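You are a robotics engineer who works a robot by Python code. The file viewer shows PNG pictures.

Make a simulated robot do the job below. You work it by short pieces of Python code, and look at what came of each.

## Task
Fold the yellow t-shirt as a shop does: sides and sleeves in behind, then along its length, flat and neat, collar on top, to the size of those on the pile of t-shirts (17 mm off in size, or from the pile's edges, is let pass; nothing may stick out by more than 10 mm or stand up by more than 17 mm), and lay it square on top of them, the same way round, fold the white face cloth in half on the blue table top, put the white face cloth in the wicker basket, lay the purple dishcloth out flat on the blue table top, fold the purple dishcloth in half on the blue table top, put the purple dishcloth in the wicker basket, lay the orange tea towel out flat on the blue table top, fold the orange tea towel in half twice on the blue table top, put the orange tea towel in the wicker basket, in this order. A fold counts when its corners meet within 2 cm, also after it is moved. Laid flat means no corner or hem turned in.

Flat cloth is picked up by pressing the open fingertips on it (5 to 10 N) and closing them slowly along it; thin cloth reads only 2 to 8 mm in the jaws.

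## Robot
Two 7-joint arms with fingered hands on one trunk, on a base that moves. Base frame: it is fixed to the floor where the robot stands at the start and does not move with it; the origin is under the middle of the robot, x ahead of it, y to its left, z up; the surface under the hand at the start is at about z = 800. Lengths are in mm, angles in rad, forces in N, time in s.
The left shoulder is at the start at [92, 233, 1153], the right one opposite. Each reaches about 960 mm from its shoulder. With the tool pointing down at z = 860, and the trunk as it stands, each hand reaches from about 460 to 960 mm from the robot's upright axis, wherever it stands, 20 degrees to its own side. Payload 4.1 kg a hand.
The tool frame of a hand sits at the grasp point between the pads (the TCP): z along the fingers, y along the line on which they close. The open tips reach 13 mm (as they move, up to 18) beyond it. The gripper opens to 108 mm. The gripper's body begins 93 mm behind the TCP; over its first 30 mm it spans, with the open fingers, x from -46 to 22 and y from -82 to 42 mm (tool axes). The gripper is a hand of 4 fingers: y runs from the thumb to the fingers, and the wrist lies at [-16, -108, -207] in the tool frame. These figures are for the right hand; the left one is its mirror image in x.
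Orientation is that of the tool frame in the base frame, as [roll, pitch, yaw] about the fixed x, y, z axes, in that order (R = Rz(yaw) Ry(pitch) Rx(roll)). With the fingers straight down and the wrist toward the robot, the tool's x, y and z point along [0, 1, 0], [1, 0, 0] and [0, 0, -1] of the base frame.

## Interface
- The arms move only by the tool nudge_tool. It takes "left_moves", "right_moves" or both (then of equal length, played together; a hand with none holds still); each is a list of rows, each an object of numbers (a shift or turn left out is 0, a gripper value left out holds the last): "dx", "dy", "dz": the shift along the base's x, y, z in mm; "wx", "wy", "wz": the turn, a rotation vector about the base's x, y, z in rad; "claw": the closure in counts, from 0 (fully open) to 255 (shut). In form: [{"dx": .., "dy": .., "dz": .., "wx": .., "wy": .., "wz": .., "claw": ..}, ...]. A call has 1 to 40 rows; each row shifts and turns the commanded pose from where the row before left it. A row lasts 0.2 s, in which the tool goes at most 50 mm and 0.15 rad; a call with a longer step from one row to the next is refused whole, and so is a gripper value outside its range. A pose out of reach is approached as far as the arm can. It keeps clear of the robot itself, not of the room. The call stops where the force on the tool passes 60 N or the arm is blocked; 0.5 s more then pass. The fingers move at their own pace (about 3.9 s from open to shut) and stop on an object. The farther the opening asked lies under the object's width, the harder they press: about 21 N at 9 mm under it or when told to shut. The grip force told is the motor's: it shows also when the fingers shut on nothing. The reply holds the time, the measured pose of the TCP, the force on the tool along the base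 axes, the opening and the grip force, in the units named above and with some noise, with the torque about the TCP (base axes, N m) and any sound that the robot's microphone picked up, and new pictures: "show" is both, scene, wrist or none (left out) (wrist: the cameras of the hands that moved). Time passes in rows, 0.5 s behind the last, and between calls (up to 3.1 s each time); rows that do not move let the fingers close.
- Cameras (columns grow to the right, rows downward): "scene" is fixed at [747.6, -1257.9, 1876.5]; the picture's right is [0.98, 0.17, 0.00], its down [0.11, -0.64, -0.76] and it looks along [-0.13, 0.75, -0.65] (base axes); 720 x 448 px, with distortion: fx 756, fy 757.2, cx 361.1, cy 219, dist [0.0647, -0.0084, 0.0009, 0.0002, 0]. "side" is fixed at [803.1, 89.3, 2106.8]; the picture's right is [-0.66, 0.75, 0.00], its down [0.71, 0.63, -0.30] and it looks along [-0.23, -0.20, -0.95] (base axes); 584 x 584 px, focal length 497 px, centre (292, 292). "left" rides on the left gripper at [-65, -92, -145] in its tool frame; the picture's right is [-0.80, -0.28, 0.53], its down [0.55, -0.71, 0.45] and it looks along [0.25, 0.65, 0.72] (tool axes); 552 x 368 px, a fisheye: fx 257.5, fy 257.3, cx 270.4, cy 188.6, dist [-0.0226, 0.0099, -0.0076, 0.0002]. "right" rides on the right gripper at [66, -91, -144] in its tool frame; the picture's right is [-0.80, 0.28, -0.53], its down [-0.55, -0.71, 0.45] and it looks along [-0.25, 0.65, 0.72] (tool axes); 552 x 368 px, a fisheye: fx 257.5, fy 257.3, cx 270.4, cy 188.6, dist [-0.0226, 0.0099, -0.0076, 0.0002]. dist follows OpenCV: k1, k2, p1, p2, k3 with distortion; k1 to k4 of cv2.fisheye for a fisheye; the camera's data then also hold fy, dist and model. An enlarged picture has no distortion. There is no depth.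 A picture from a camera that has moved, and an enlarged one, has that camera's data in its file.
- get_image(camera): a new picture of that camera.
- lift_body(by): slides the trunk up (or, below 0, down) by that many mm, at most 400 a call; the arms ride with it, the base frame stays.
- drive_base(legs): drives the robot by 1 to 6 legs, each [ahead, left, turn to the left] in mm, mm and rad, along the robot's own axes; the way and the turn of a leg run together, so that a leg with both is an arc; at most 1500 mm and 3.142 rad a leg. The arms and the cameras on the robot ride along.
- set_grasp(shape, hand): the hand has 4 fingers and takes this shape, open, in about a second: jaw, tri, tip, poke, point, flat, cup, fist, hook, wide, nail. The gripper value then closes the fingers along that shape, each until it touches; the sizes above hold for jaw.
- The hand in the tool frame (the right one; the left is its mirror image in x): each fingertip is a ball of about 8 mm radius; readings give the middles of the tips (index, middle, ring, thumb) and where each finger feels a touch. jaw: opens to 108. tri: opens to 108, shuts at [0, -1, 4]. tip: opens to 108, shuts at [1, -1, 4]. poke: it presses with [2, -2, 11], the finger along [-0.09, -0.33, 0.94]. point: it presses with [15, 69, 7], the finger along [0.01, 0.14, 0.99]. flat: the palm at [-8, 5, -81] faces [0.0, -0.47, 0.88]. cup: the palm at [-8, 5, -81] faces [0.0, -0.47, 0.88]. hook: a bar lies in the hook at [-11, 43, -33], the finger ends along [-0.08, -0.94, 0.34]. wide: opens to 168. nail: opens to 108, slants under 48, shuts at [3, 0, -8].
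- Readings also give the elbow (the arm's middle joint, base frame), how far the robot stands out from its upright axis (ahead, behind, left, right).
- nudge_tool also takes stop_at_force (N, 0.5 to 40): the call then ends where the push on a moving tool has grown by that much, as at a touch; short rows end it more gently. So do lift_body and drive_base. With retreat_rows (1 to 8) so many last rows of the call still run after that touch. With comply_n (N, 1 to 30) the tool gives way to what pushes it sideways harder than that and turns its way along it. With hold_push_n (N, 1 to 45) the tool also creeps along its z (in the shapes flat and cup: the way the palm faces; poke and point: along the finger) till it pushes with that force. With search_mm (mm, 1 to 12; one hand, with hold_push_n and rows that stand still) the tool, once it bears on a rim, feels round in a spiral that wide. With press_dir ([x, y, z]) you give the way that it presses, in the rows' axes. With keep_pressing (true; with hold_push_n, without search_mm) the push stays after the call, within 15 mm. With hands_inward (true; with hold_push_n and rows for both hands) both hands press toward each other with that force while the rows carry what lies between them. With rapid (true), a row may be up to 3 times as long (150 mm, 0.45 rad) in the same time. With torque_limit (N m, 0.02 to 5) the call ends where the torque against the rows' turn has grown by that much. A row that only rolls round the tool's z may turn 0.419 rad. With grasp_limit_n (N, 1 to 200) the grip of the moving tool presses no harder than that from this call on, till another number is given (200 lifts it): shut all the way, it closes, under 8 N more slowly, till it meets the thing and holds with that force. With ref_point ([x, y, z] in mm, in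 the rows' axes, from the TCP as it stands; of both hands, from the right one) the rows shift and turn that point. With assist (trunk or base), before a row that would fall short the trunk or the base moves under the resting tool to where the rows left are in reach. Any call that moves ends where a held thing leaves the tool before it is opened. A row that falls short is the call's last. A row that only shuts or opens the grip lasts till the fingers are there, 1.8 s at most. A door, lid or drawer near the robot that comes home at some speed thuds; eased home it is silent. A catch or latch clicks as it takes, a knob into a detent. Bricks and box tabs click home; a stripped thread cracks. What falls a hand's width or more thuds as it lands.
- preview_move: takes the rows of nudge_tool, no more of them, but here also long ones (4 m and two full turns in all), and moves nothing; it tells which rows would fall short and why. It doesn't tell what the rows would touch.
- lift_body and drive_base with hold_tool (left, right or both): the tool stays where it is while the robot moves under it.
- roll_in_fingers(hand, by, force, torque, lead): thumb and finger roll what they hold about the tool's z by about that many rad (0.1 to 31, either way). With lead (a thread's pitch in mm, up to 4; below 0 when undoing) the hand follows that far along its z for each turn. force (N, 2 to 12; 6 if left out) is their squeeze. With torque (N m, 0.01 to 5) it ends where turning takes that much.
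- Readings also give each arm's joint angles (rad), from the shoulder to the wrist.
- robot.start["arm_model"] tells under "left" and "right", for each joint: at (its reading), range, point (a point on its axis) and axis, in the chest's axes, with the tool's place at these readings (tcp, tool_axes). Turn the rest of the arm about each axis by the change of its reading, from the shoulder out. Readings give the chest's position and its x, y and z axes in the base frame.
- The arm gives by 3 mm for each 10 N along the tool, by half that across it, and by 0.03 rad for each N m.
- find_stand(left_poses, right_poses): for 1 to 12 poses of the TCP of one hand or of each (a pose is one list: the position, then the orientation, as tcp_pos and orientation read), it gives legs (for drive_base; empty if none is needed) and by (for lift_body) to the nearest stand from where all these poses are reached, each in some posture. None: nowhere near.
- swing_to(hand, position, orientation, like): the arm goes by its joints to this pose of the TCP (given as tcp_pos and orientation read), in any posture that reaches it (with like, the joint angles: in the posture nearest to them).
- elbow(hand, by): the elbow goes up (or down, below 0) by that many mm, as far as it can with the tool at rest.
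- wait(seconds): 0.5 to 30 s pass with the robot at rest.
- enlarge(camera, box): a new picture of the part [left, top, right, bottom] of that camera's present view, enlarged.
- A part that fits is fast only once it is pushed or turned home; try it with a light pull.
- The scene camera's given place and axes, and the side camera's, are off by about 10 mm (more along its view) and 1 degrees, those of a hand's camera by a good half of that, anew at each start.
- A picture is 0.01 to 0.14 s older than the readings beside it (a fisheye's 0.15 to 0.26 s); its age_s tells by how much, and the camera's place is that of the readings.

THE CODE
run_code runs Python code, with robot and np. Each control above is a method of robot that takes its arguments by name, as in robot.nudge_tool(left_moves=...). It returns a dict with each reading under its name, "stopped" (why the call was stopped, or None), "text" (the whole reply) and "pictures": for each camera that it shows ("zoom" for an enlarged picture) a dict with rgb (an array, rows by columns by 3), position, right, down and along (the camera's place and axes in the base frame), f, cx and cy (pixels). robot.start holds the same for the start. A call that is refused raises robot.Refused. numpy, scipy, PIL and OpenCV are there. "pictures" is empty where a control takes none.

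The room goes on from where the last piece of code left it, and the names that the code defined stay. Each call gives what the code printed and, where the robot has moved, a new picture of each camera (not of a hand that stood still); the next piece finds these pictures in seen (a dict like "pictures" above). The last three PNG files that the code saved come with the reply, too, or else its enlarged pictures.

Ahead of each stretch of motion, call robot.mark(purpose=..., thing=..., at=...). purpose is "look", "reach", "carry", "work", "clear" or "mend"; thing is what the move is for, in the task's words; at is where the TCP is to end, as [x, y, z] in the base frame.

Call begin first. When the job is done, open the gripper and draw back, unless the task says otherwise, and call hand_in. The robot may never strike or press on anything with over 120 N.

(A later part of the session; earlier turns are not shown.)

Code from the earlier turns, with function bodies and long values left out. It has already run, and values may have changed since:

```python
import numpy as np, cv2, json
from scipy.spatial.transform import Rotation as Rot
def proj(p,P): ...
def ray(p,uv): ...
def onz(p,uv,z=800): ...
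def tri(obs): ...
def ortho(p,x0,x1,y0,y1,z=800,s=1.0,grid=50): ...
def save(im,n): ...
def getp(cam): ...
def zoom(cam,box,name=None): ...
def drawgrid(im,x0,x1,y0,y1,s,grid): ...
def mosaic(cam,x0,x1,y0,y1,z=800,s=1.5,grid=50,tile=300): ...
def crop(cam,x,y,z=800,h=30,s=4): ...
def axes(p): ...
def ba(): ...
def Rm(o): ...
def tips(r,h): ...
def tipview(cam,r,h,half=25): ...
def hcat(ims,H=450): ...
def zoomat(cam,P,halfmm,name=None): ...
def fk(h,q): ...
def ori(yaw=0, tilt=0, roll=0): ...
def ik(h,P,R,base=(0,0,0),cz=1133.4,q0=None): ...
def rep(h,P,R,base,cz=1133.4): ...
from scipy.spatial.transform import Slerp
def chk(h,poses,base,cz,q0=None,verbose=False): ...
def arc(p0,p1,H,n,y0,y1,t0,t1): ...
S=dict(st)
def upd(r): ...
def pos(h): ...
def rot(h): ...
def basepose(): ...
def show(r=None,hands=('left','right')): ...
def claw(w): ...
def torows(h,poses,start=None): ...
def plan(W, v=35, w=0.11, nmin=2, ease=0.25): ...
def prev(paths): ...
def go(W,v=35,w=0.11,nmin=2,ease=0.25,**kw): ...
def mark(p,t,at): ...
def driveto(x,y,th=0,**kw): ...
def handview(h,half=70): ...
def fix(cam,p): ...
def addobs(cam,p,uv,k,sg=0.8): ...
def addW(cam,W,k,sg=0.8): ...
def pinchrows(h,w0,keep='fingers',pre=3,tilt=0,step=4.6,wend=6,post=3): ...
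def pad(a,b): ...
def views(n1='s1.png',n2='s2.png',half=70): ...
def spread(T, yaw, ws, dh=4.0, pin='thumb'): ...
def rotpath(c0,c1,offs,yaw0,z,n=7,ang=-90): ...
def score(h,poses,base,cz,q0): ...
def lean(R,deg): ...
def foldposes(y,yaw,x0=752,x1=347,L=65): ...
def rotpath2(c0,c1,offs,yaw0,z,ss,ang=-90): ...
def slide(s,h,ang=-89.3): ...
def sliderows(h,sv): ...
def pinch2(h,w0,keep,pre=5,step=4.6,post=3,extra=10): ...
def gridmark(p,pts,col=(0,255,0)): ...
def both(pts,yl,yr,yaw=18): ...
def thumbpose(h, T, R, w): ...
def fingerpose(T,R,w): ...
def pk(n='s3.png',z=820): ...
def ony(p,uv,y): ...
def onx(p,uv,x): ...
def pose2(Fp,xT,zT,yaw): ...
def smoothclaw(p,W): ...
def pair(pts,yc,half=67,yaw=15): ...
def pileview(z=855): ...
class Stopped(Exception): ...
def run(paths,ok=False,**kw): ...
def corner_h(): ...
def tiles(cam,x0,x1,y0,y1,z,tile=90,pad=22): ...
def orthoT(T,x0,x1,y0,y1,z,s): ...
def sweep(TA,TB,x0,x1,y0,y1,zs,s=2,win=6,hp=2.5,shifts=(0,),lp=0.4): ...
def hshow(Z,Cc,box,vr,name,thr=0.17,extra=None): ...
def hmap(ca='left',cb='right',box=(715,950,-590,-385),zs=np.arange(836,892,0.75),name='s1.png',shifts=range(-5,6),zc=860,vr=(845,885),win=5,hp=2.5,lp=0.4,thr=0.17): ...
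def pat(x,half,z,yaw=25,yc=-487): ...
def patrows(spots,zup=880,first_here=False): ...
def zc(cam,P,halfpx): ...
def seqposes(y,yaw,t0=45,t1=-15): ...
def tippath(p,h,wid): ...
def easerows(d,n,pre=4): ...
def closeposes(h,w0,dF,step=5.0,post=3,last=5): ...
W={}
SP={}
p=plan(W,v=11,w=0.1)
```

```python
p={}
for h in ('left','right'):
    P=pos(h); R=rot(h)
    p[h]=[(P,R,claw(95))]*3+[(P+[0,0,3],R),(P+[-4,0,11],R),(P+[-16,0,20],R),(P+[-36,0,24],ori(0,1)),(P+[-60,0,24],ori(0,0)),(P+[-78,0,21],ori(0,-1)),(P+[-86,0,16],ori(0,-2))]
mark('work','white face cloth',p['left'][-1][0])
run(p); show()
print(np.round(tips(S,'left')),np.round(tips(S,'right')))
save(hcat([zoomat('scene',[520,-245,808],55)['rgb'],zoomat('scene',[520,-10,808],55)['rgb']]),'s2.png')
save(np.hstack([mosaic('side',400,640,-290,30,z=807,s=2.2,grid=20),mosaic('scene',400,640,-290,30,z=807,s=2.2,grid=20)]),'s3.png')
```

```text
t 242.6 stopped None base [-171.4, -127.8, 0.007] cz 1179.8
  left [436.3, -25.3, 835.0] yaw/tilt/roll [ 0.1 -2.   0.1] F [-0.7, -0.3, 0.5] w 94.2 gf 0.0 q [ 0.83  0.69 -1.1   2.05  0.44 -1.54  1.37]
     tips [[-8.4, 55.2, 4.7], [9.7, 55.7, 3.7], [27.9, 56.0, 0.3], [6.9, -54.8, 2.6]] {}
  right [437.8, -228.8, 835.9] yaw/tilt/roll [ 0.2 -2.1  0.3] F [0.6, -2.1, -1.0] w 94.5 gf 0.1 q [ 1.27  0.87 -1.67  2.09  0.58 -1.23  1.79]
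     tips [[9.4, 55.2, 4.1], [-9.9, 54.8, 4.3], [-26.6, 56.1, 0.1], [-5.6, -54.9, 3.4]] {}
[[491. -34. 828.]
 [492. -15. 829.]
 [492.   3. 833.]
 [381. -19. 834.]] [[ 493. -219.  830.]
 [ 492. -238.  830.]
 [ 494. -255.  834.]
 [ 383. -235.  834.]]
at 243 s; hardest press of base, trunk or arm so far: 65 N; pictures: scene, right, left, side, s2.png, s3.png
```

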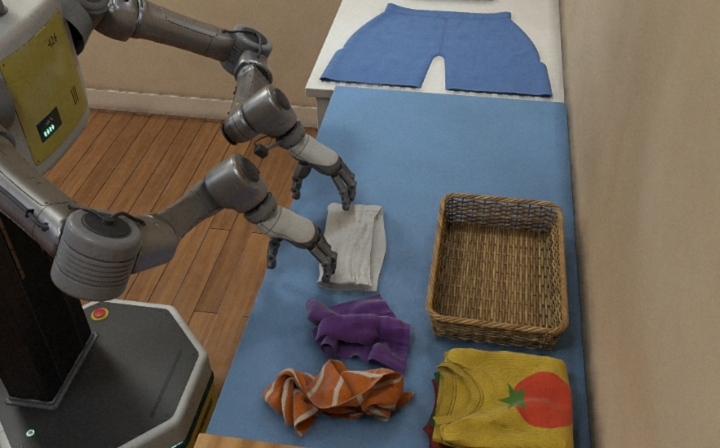

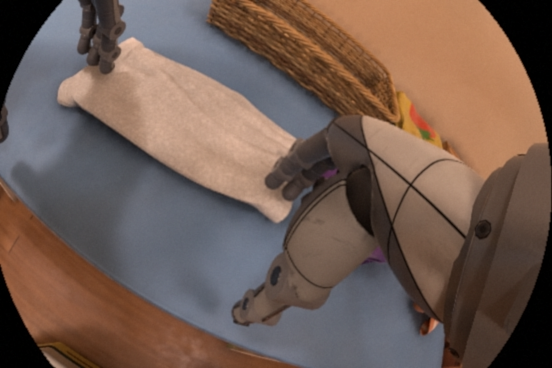

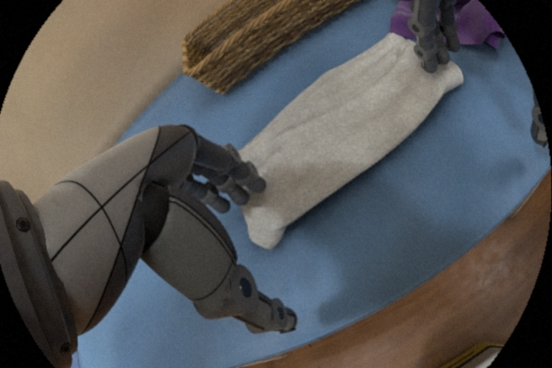

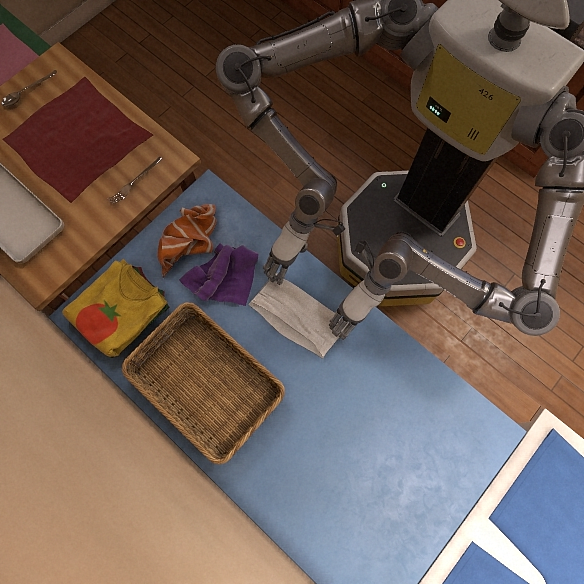

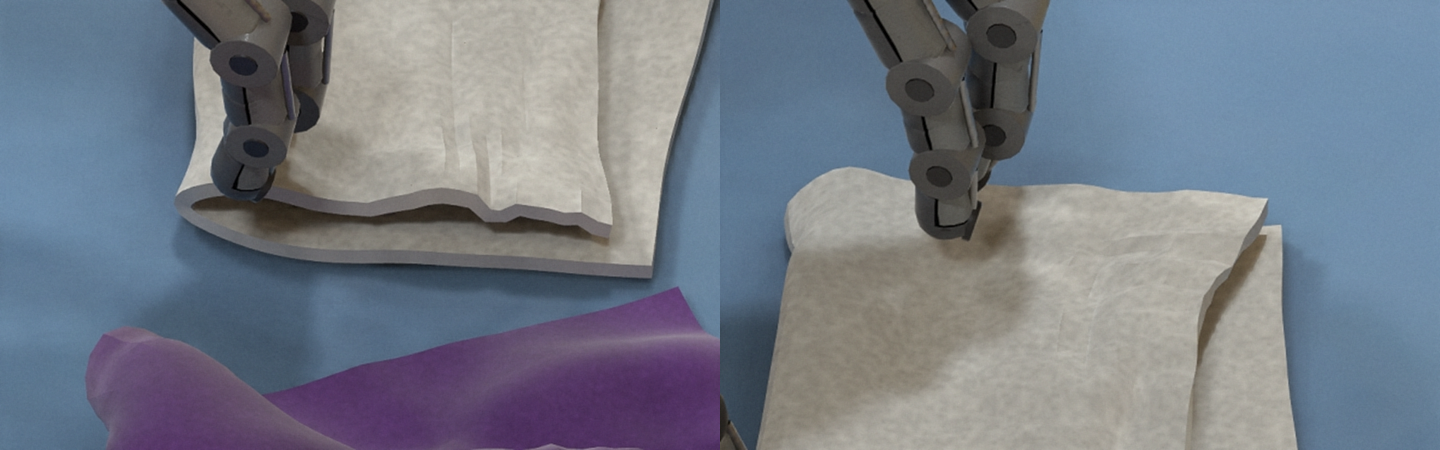

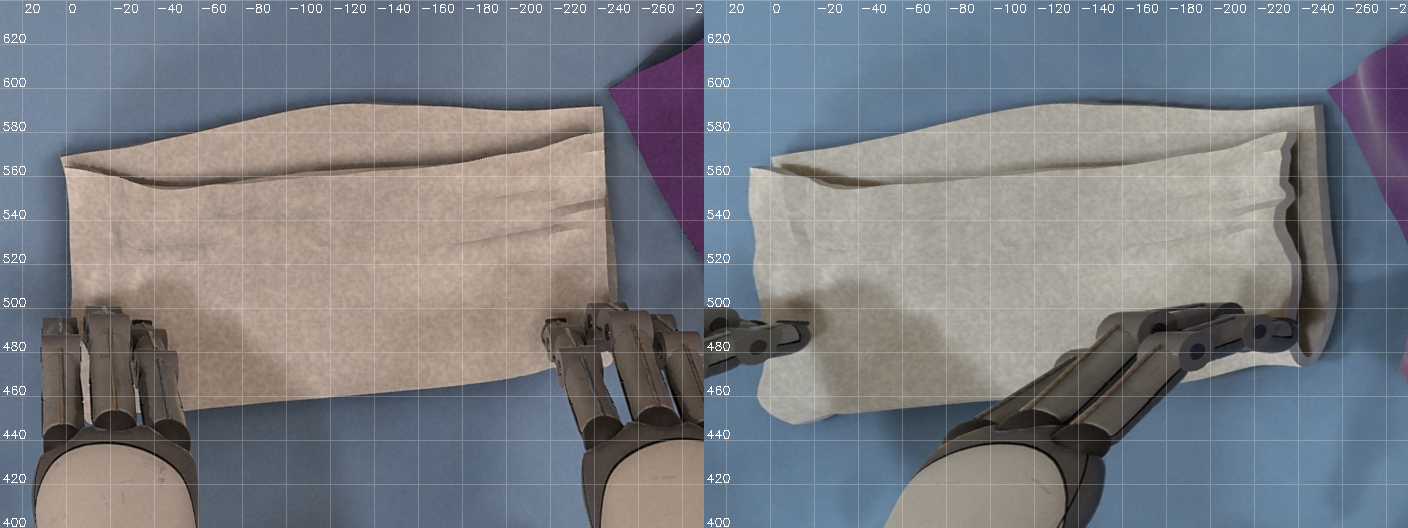

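```python
def dragrows(h,F0,F1,t0,t1,w,zc,n=12,xa=455,xb=385,pre=3,yaw=0):
    u=np.linspace(0,1,n+1); s=u*u*(3-2*u); F0=np.array(F0,float); F1=np.array(F1,float); ps=[]
    for a in s:
        F=F0+(F1-F0)*a; k=np.clip((xa-F[0])/(xa-xb),0,1); R=ori(yaw,t0+(t1-t0)*k)
        ps.append(fingerpose([F[0],F[1],zc],R,w)[:2])
    return ps
D={'left':dragrows('left',[478,-21],[367,-26],-3,38,95,816,n=14,xa=455,xb=372),'right':dragrows('right',[498,-224],[368,-230],-3,38,95,816,n=14,xa=455,xb=372)}
mark('reach','white face cloth',D['left'][0][0])
go({h:[(D[h][0][0]+[0,0,9],D[h][0][1]),(D[h][0][0]+[0,0,1],D[h][0][1])] for h in D},v=10)
rows={h:[dict(dx=0.)]*2+torows(h,D[h][1:],start=D[h][0]) for h in D}
print(max(np.linalg.norm([r.get('wx',0),r.get('wy',0),r.get('wz',0)]) for h in D for r in rows[h]))
mark('work','white face cloth',D['left'][-1][0])
r=upd(robot.nudge_tool(left_moves=rows['left'],right_moves=rows['right'],hold_push_n=4,press_dir=[0,0,-1])); show()
print(np.round(tips(S,'left')),np.round(tips(S,'right')))
views()
save(np.hstack([mosaic('side',300,540,-290,30,z=807,s=2.2,grid=20),mosaic('scene',300,540,-290,30,z=807,s=2.2,grid=20)]),'s3.png')
```

```text
0.11927
t 247.6 stopped None base [-171.4, -127.8, 0.007] cz 1179.8
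  left [321.1, -26.2, 782.0] yaw/tilt/roll [-0.  37.8 -0.1] F [0.4, 0.8, 1.1] w 94.9 gf 0.0 q [ 0.42  0.68 -1.45  2.06 -0.84 -1.48  1.71]
     tips [[-7.4, 55.0, 4.9], [9.7, 55.7, 3.7], [27.9, 56.0, 0.3], [6.9, -54.8, 2.6]] {}
  right [322.0, -229.4, 783.5] yaw/tilt/roll [ 0.1 38.   0.2] F [1.4, 0.4, 1.8] w 95.5 gf 0.0 q [ 0.86  0.71 -1.96  2.1  -0.63 -1.78  2.09]
     tips [[9.6, 56.4, 3.8], [-9.3, 55.8, 4.2], [-26.6, 56.1, 0.1], [-5.6, -54.9, 3.4]] {}
[[368. -34. 812.]
 [367. -17. 813.]
 [366.   2. 816.]
 [279. -19. 746.]] [[ 369. -220.  815.]
 [ 369. -239.  815.]
 [ 366. -256.  818.]
 [ 281. -235.  747.]]
at 248 s; hardest press of base, trunk or arm so far: 65 N; pictures: scene, right, left, side, s1.png, s2.png, s3.png
```

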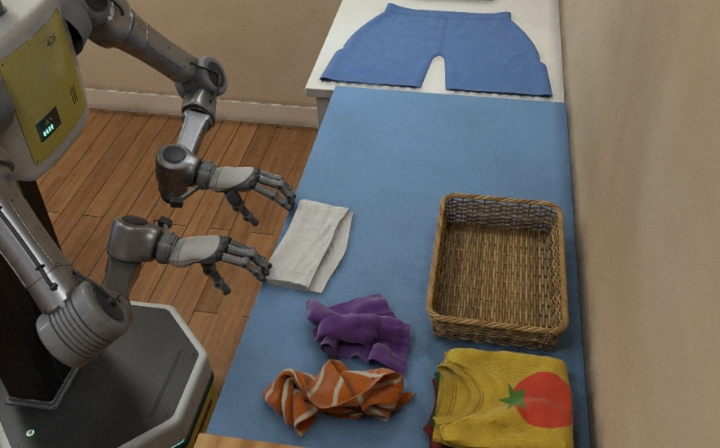

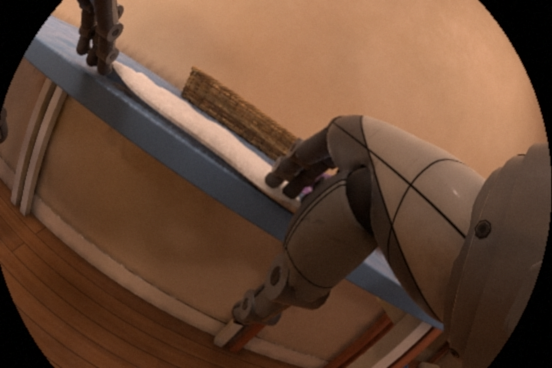

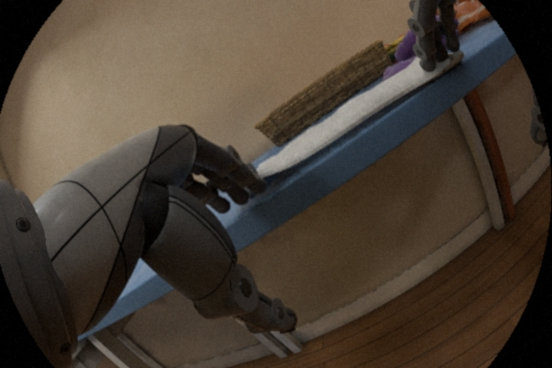

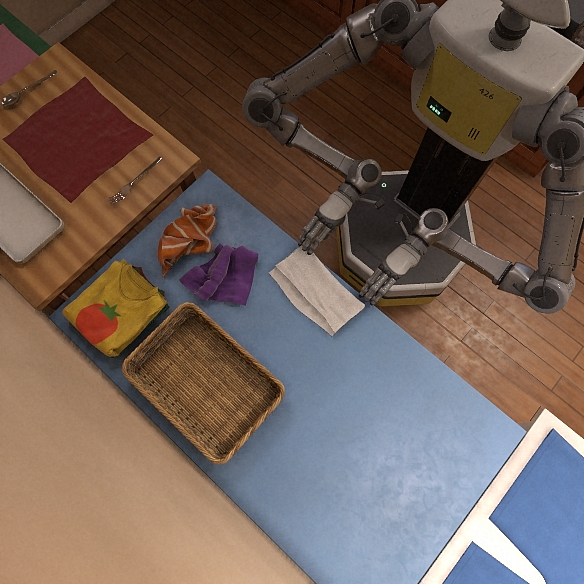

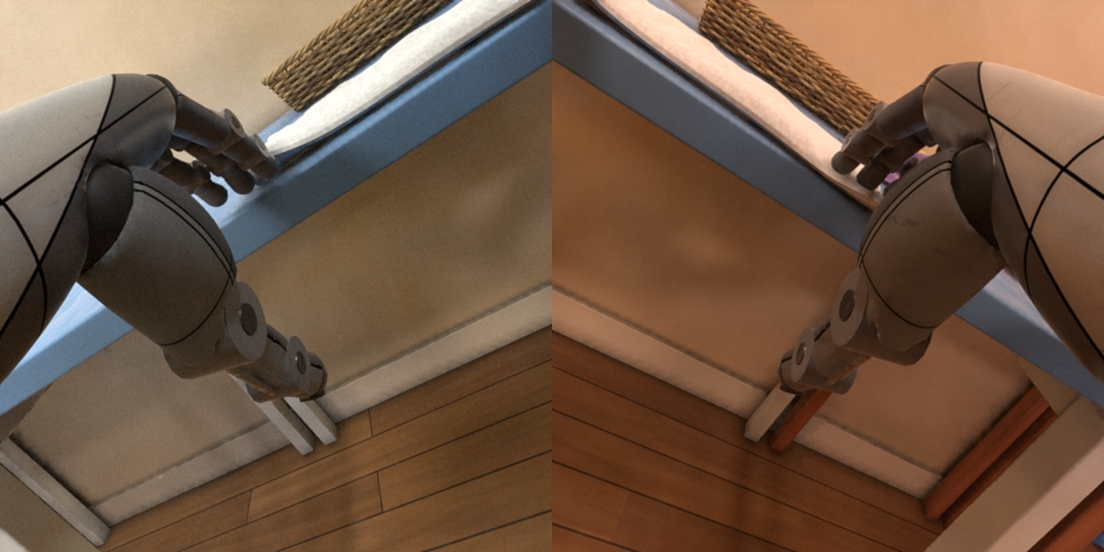

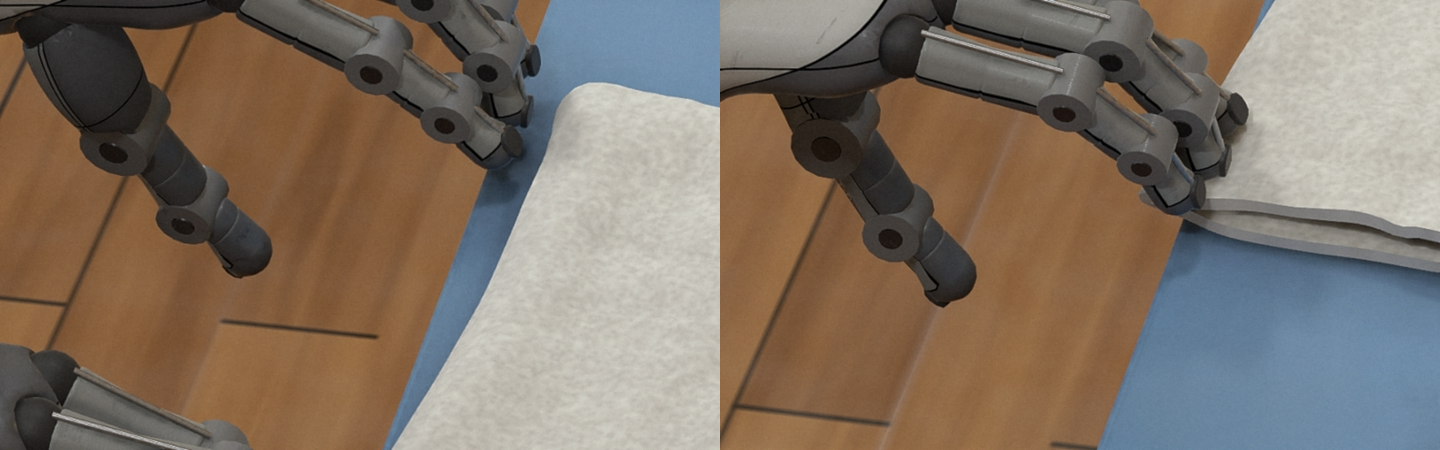

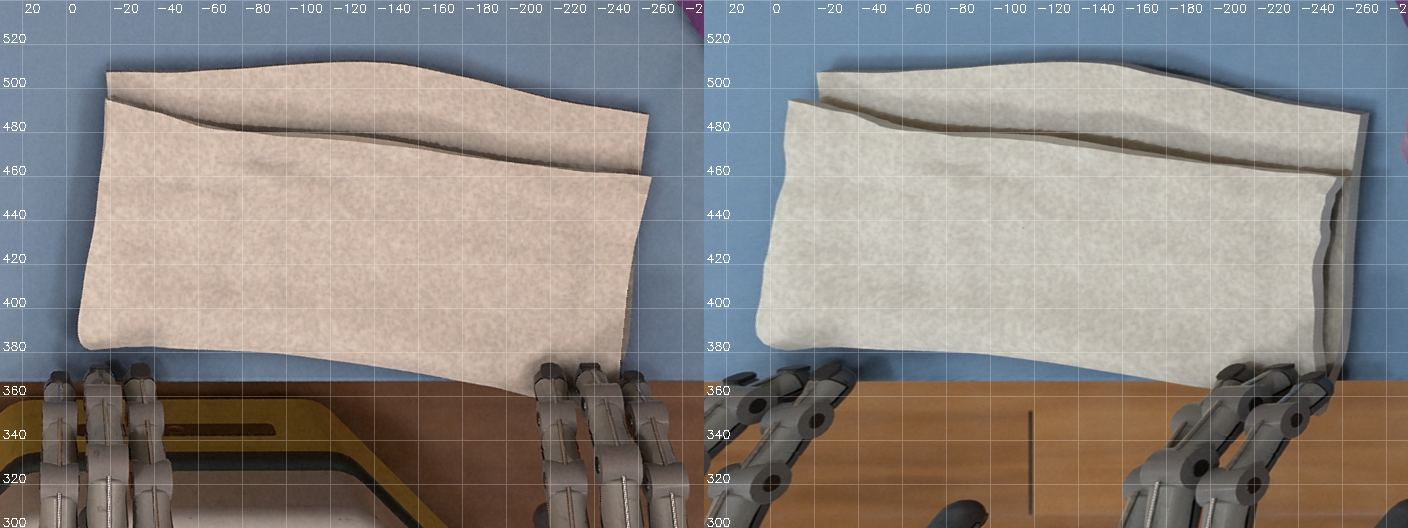

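```python
def fp(h,F,yaw,t,w=95):
    R=ori(yaw,t); return (np.array(F,float)-R@[0,w/2+8,4],R)
W={'left':[fp('left',[372,-28,832],-2,26),fp('left',[420,-48,852],-8,2),fp('left',[488,-66,842],-12,-8),fp('left',[499,-70,822],-12,-8),fp('left',[499,-70,810.5],-12,-8)],
   'right':[fp('right',[368,-229,835],2,28),fp('right',[395,-218,852],8,4),fp('right',[438,-207,843],12,-8),fp('right',[446,-205,826],12,-8),fp('right',[446,-205,815.5],12,-8)]}
p=plan(W,v=24,w=0.11); 
print(tippath({'left':[(a,b,None) for a,b,_ in p['left']]},'left',95)); prev(p)
mark('mend','white face cloth',W['right'][-1][0])
run(p); show()
print(np.round(tips(S,'left'),1),np.round(tips(S,'right'),1))
m0=np.hstack([mosaic('side',330,540,-290,30,z=807,s=2.2,grid=20),mosaic('scene',330,540,-290,30,z=807,s=2.2,grid=20)])
save(m0,'s3.png'); views()
```

```text
[[368. 815. 277. 751.]
 [369. 821. 275. 761.]
 [371. 828. 273. 776.]
 [374. 835. 271. 794.]
 [382. 843. 276. 813.]
 [395. 850. 286. 831.]
 [409. 853. 299. 845.]
 [424. 851. 314. 851.]
 [445. 847. 336. 855.]
 [470. 844. 362. 858.]
 [488. 842. 381. 859.]
 [498. 827. 391. 844.]
 [499. 816. 392. 833.]
 [499. 810. 392. 828.]]
rows 14 every row is in reach
left fingertips at the last pose, as now bent (base frame): [[497.0, -77.0, 810.0], [501.0, -60.0, 811.0], [506.0, -42.0, 815.0], [394.0, -40.0, 827.0]]
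right fingertips at the last pose, as now bent (base frame): [[444.0, -197.0, 815.0], [449.0, -214.0, 815.0], [453.0, -232.0, 819.0], [341.0, -234.0, 832.0]]
t 250.9 stopped None base [-171.4, -127.7, 0.007] cz 1179.4
  left [445.9, -58.4, 822.8] yaw/tilt/roll [-12.1  -7.7   0. ] F [-0.5, 0.2, 1.9] w 94.9 gf 0.1 q [ 0.87  0.63 -1.08  1.94  0.6  -1.45  1.13]
     tips [[-7.4, 55.0, 4.9], [9.7, 55.7, 3.7], [27.9, 56.0, 0.3], [6.9, -54.8, 2.6]] {}
  right [392.9, -217.1, 827.1] yaw/tilt/roll [12.2 -8.2 -0.4] F [1.4, -0.8, 2.7] w 94.2 gf 0.0 q [ 1.25  0.88 -1.65  2.15  0.65 -1.18  1.59]
     tips [[8.0, 53.9, 3.4], [-10.1, 54.9, 4.0], [-26.6, 56.1, 0.1], [-5.6, -54.9, 3.4]] {}
[[497.  -76.9 810.6]
 [501.4 -60.4 811.7]
 [506.  -42.7 815. ]
 [393.9 -40.2 827.6]] [[ 442.9 -198.1  816. ]
 [ 447.6 -215.6  815.4]
 [ 452.8 -231.3  819.2]
 [ 340.5 -234.2  831.6]]
at 251 s; hardest press of base, trunk or arm so far: 65 N; pictures: scene, right, left, side, s3.png, s1.png, s2.png
```

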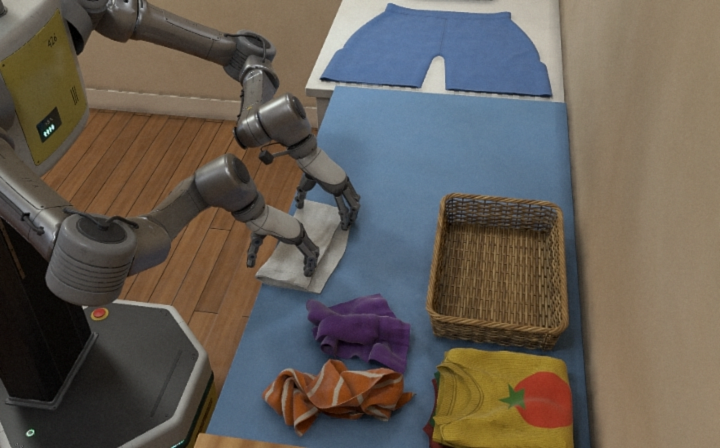

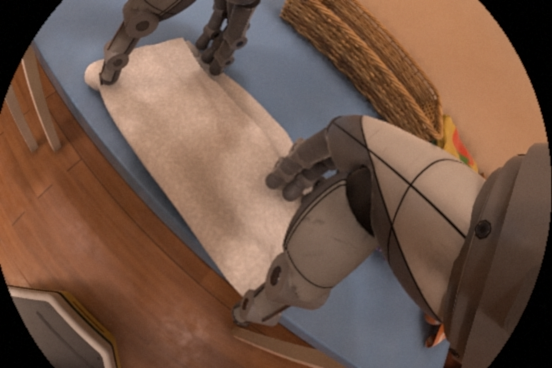

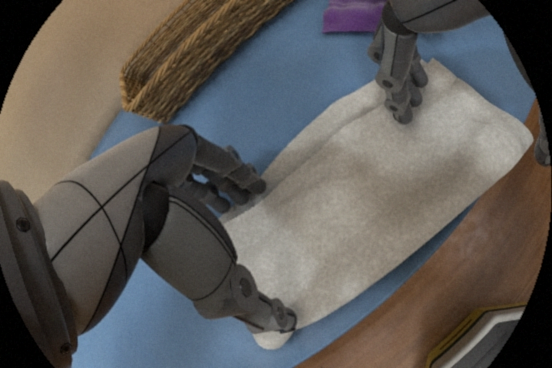

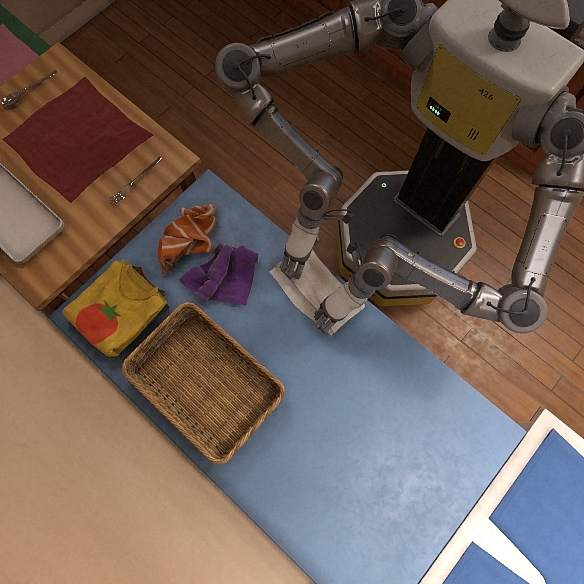

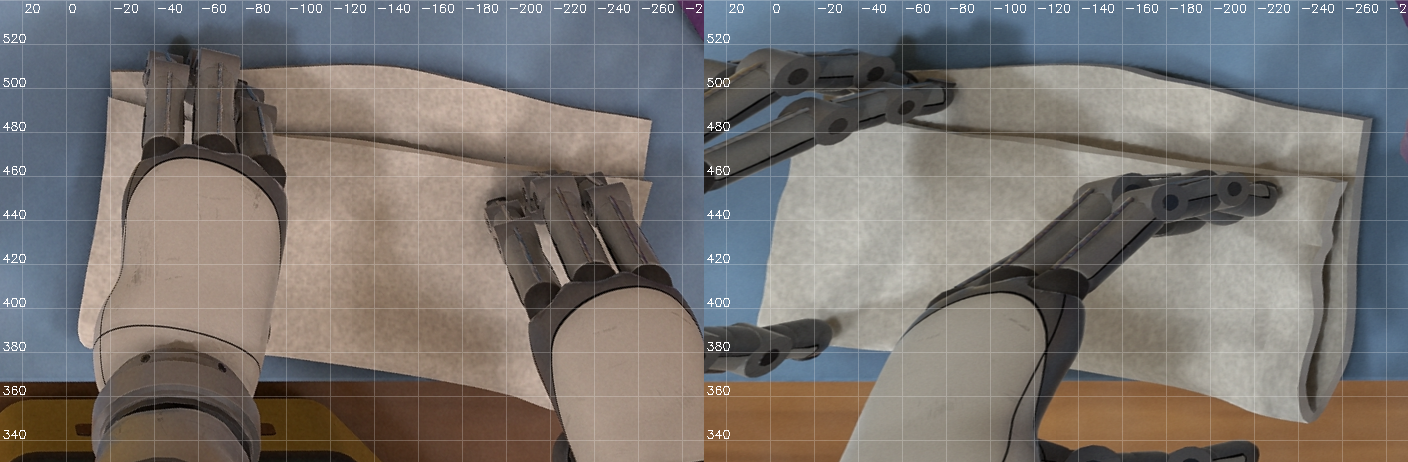

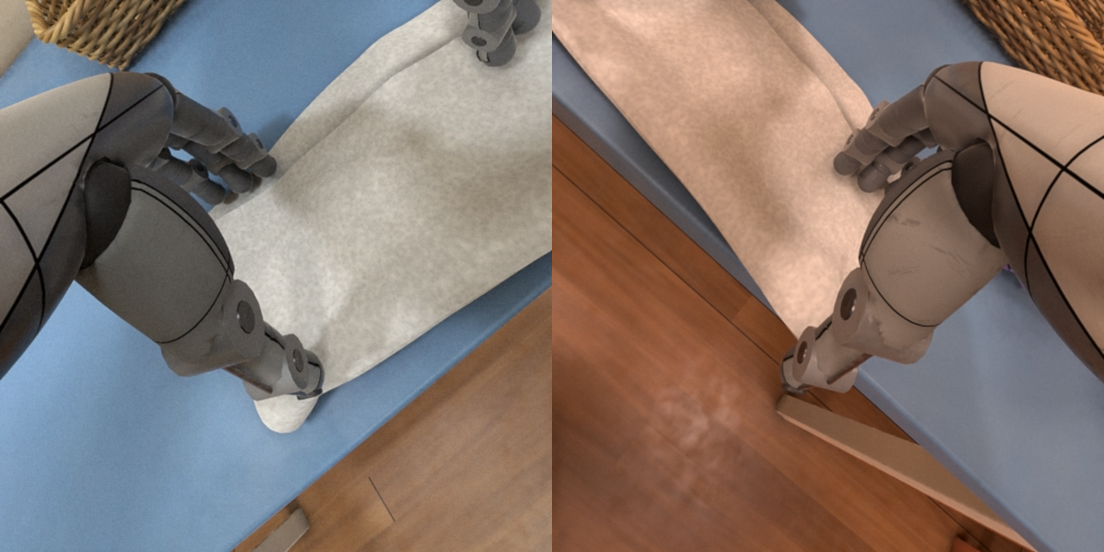

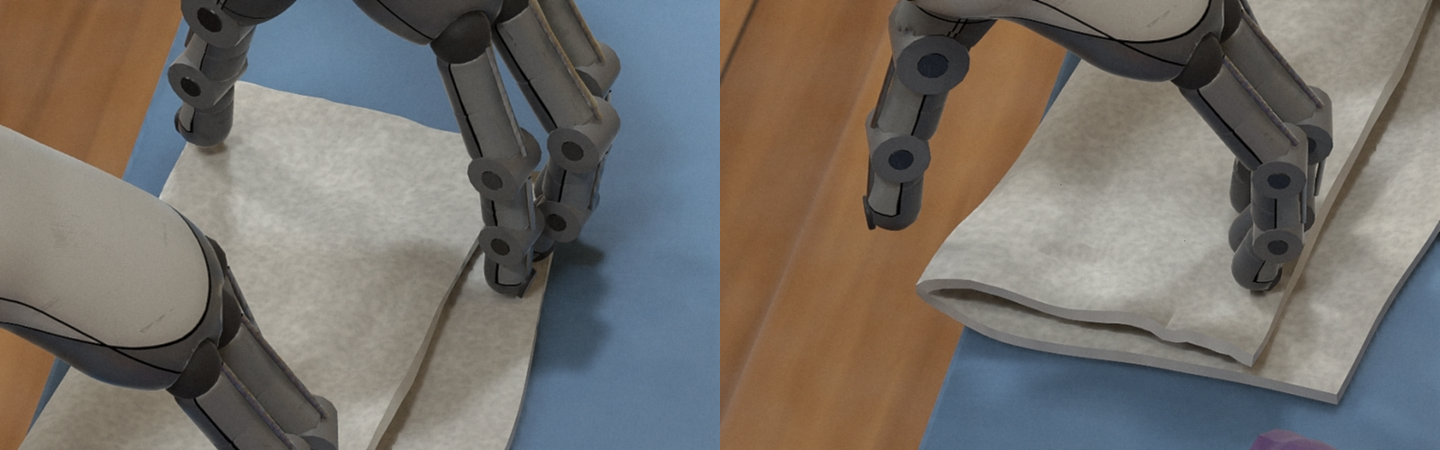

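```python
L=[dict(dz=-1.6)]+[dict(dx=0.)]*9
Rr=[dict(dz=0.7),dict(dx=0.)]+[dict(dx=2.75,dy=-0.25) for _ in range(8)]
mark('mend','white face cloth',pos('right')+[22,-2,0.7])
upd(robot.nudge_tool(left_moves=L,right_moves=Rr)); show()
print(np.round(tips(S,'left'),1),np.round(tips(S,'right'),1))
m1=np.hstack([mosaic('side',330,540,-290,30,z=807,s=2.2,grid=20),mosaic('scene',330,540,-290,30,z=807,s=2.2,grid=20)])
save(m1,'s3.png'); views()
```

```text
t 253.4 stopped None base [-171.4, -127.8, 0.007] cz 1179.0
  left [445.9, -58.6, 822.2] yaw/tilt/roll [-12.1  -7.4   0. ] F [-0.8, 0.6, 4.0] w 94.5 gf 0.0 q [ 0.87  0.63 -1.08  1.94  0.59 -1.44  1.13]
     tips [[-8.0, 55.2, 3.4], [9.7, 55.7, 3.7], [27.9, 56.0, 0.3], [6.9, -54.8, 2.6]] {}
  right [414.7, -218.8, 827.7] yaw/tilt/roll [12.2 -8.1 -0.4] F [-0.6, -0.7, 1.6] w 96.6 gf 0.1 q [ 1.27  0.87 -1.65  2.09  0.69 -1.13  1.56]
     tips [[9.0, 55.4, 4.7], [-10.6, 55.6, 5.0], [-26.6, 56.1, 0.1], [-5.6, -54.9, 3.4]] {}
[[497.3 -77.8 811.7]
 [501.5 -60.6 811.3]
 [506.  -43.  814.7]
 [393.9 -40.4 826.7]] [[ 465.7 -198.6  815.2]
 [ 470.1 -217.7  815. ]
 [ 474.6 -233.   819.9]
 [ 362.3 -235.9  832.1]]
at 253 s; hardest press of base, trunk or arm so far: 65 N; pictures: scene, right, side, s3.png, s1.png, s2.png
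```

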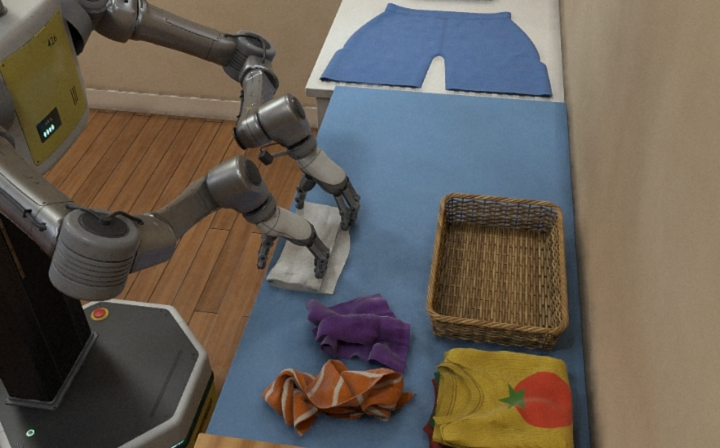

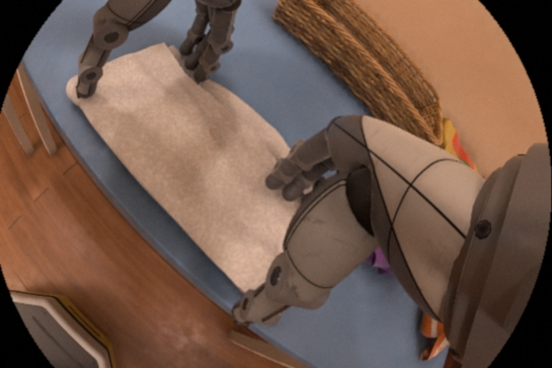

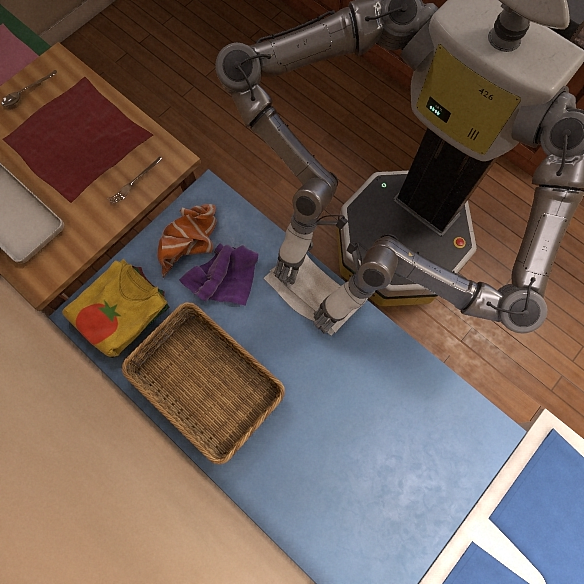

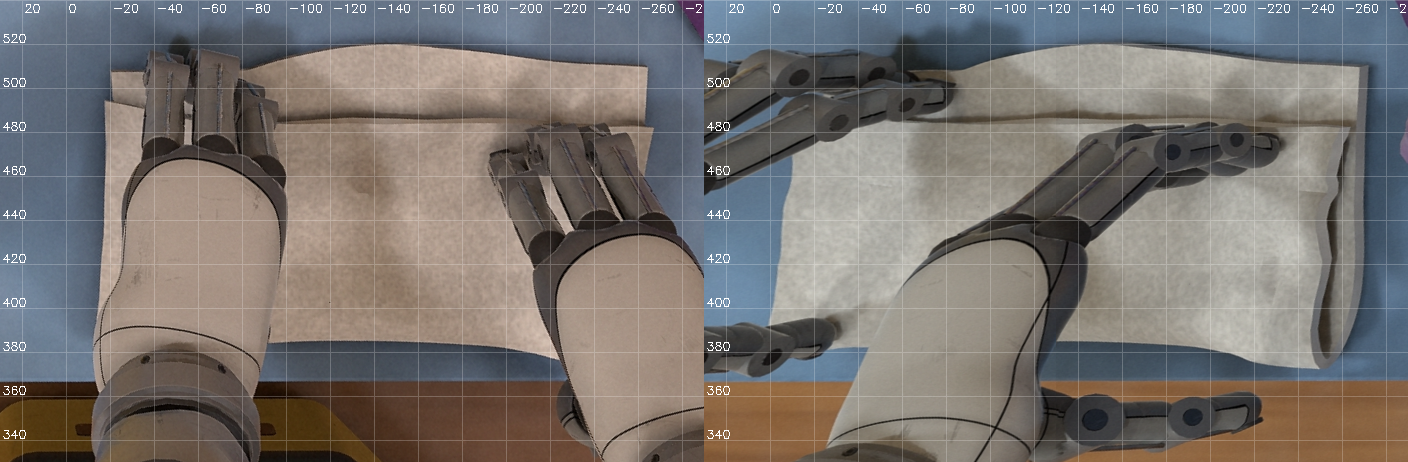

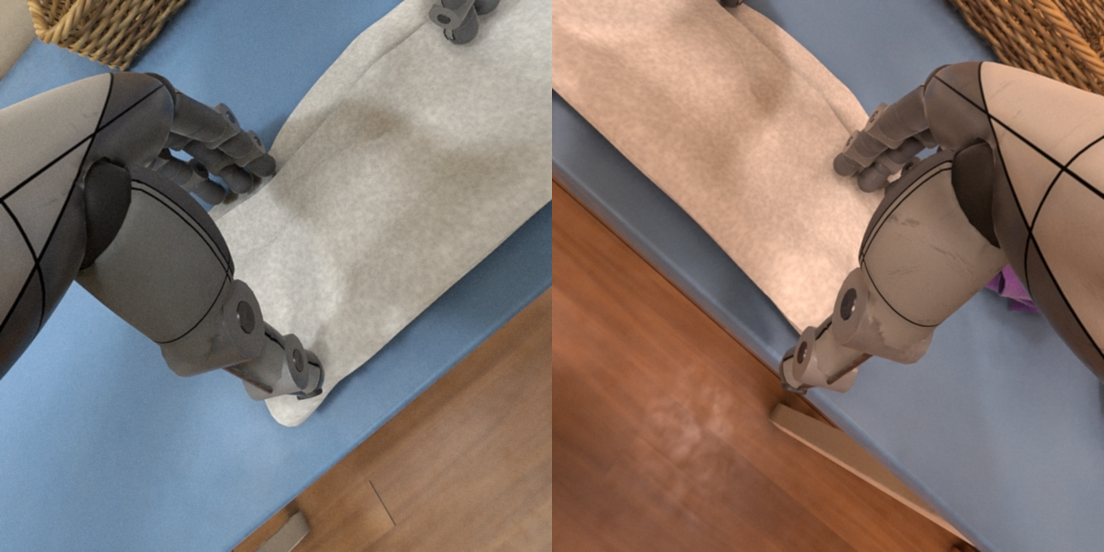

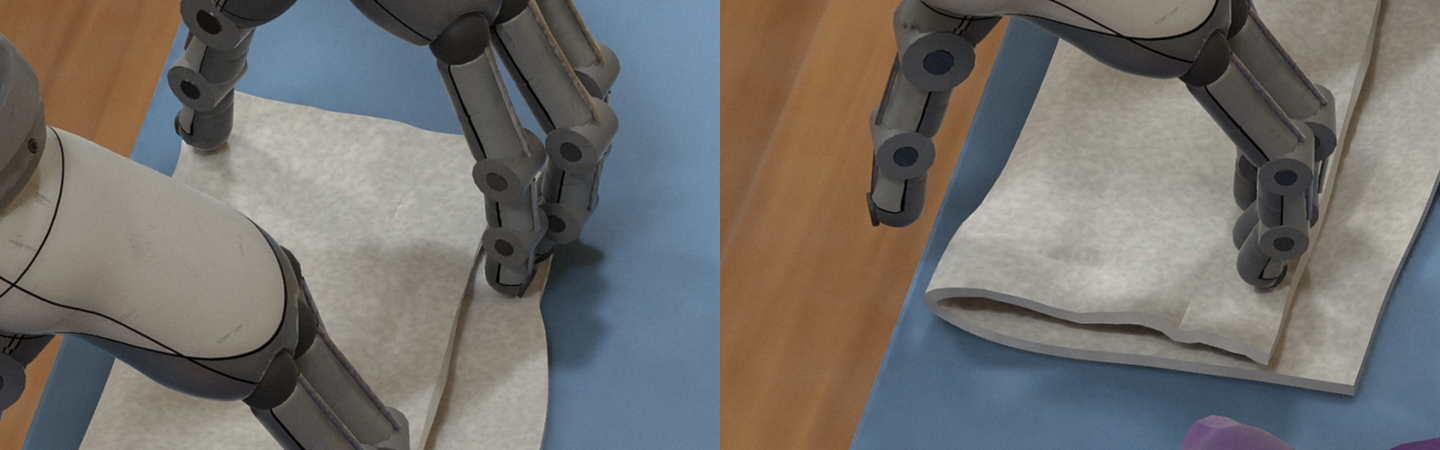

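```python
def tpose(T,yaw,w,dh):
    g=w+16.5; t=np.degrees(np.arcsin(np.clip((dh+1.3)/g,-.9,.9))); R=ori(yaw,t); return (np.array(T,float)-R@[0,-g/2,3.0],R,claw(w))
A={'left':tpose([461,-40,836],0,28,-3),'right':tpose([454,-244,836],0,28,-3)}
W={}
for h in A:
    W[h]=[(pos(h)+[0,0,12],rot(h)),((pos(h)+A[h][0])/2+[0,0,22],Slerp([0,1],Rot.from_matrix([rot(h),A[h][1]]))(0.5).as_matrix(),claw(28)),(A[h][0]+[0,0,6],A[h][1]),A[h]]
p=plan(W,v=9,w=0.05); print(len(p['left']))
for h in p: p[h]=[(P,R,None if i<1 else claw(28)) for i,(P,R,c) in enumerate(p[h])]
mark('mend','white face cloth',A['left'][0])
run(p); show()
print(np.round(tips(S,'left'),1),np.round(tips(S,'right'),1))
m1=np.hstack([mosaic('side',330,540,-290,30,z=809,s=2.2,grid=20),mosaic('scene',330,540,-290,30,z=809,s=2.2,grid=20)])
save(m1,'s3.png'); views(half=55)
```

```text
14
t 256.5 stopped None base [-171.4, -127.8, 0.007] cz 1179.2
  left [483.1, -39.6, 836.8] yaw/tilt/roll [-0.1 -2.7  0.4] F [-0.1, 0.8, 1.4] w 29.6 gf 0.1 q [ 0.87  0.61 -1.05  1.88  0.48 -1.51  1.27]
     tips [[-9.3, 20.6, 4.9], [10.1, 21.8, 4.4], [28.1, 22.1, 0.3], [1.1, -22.6, 3.6]] {}
  right [477.6, -243.9, 837.5] yaw/tilt/roll [-0.2 -2.1  0.2] F [-0.2, -1.5, -0.2] w 28.2 gf 0.1 q [ 1.26  0.87 -1.61  1.98  0.62 -1.18  1.69]
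     tips [[8.7, 21.0, 4.5], [-10.8, 22.1, 4.1], [-27.1, 21.4, -0.2], [-1.6, -21.8, 3.6]] {}
[[503.4 -48.9 830.9]
 [504.7 -29.5 831.5]
 [505.2 -11.5 835.7]
 [460.4 -38.4 834.3]] [[ 498.5 -235.3  832.3]
 [ 499.5 -254.8  832.6]
 [ 498.9 -271.1  836.8]
 [ 455.7 -245.4  834.7]]
at 257 s; hardest press of base, trunk or arm so far: 65 N; pictures: scene, right, left, side, s3.png, s1.png, s2.png
```

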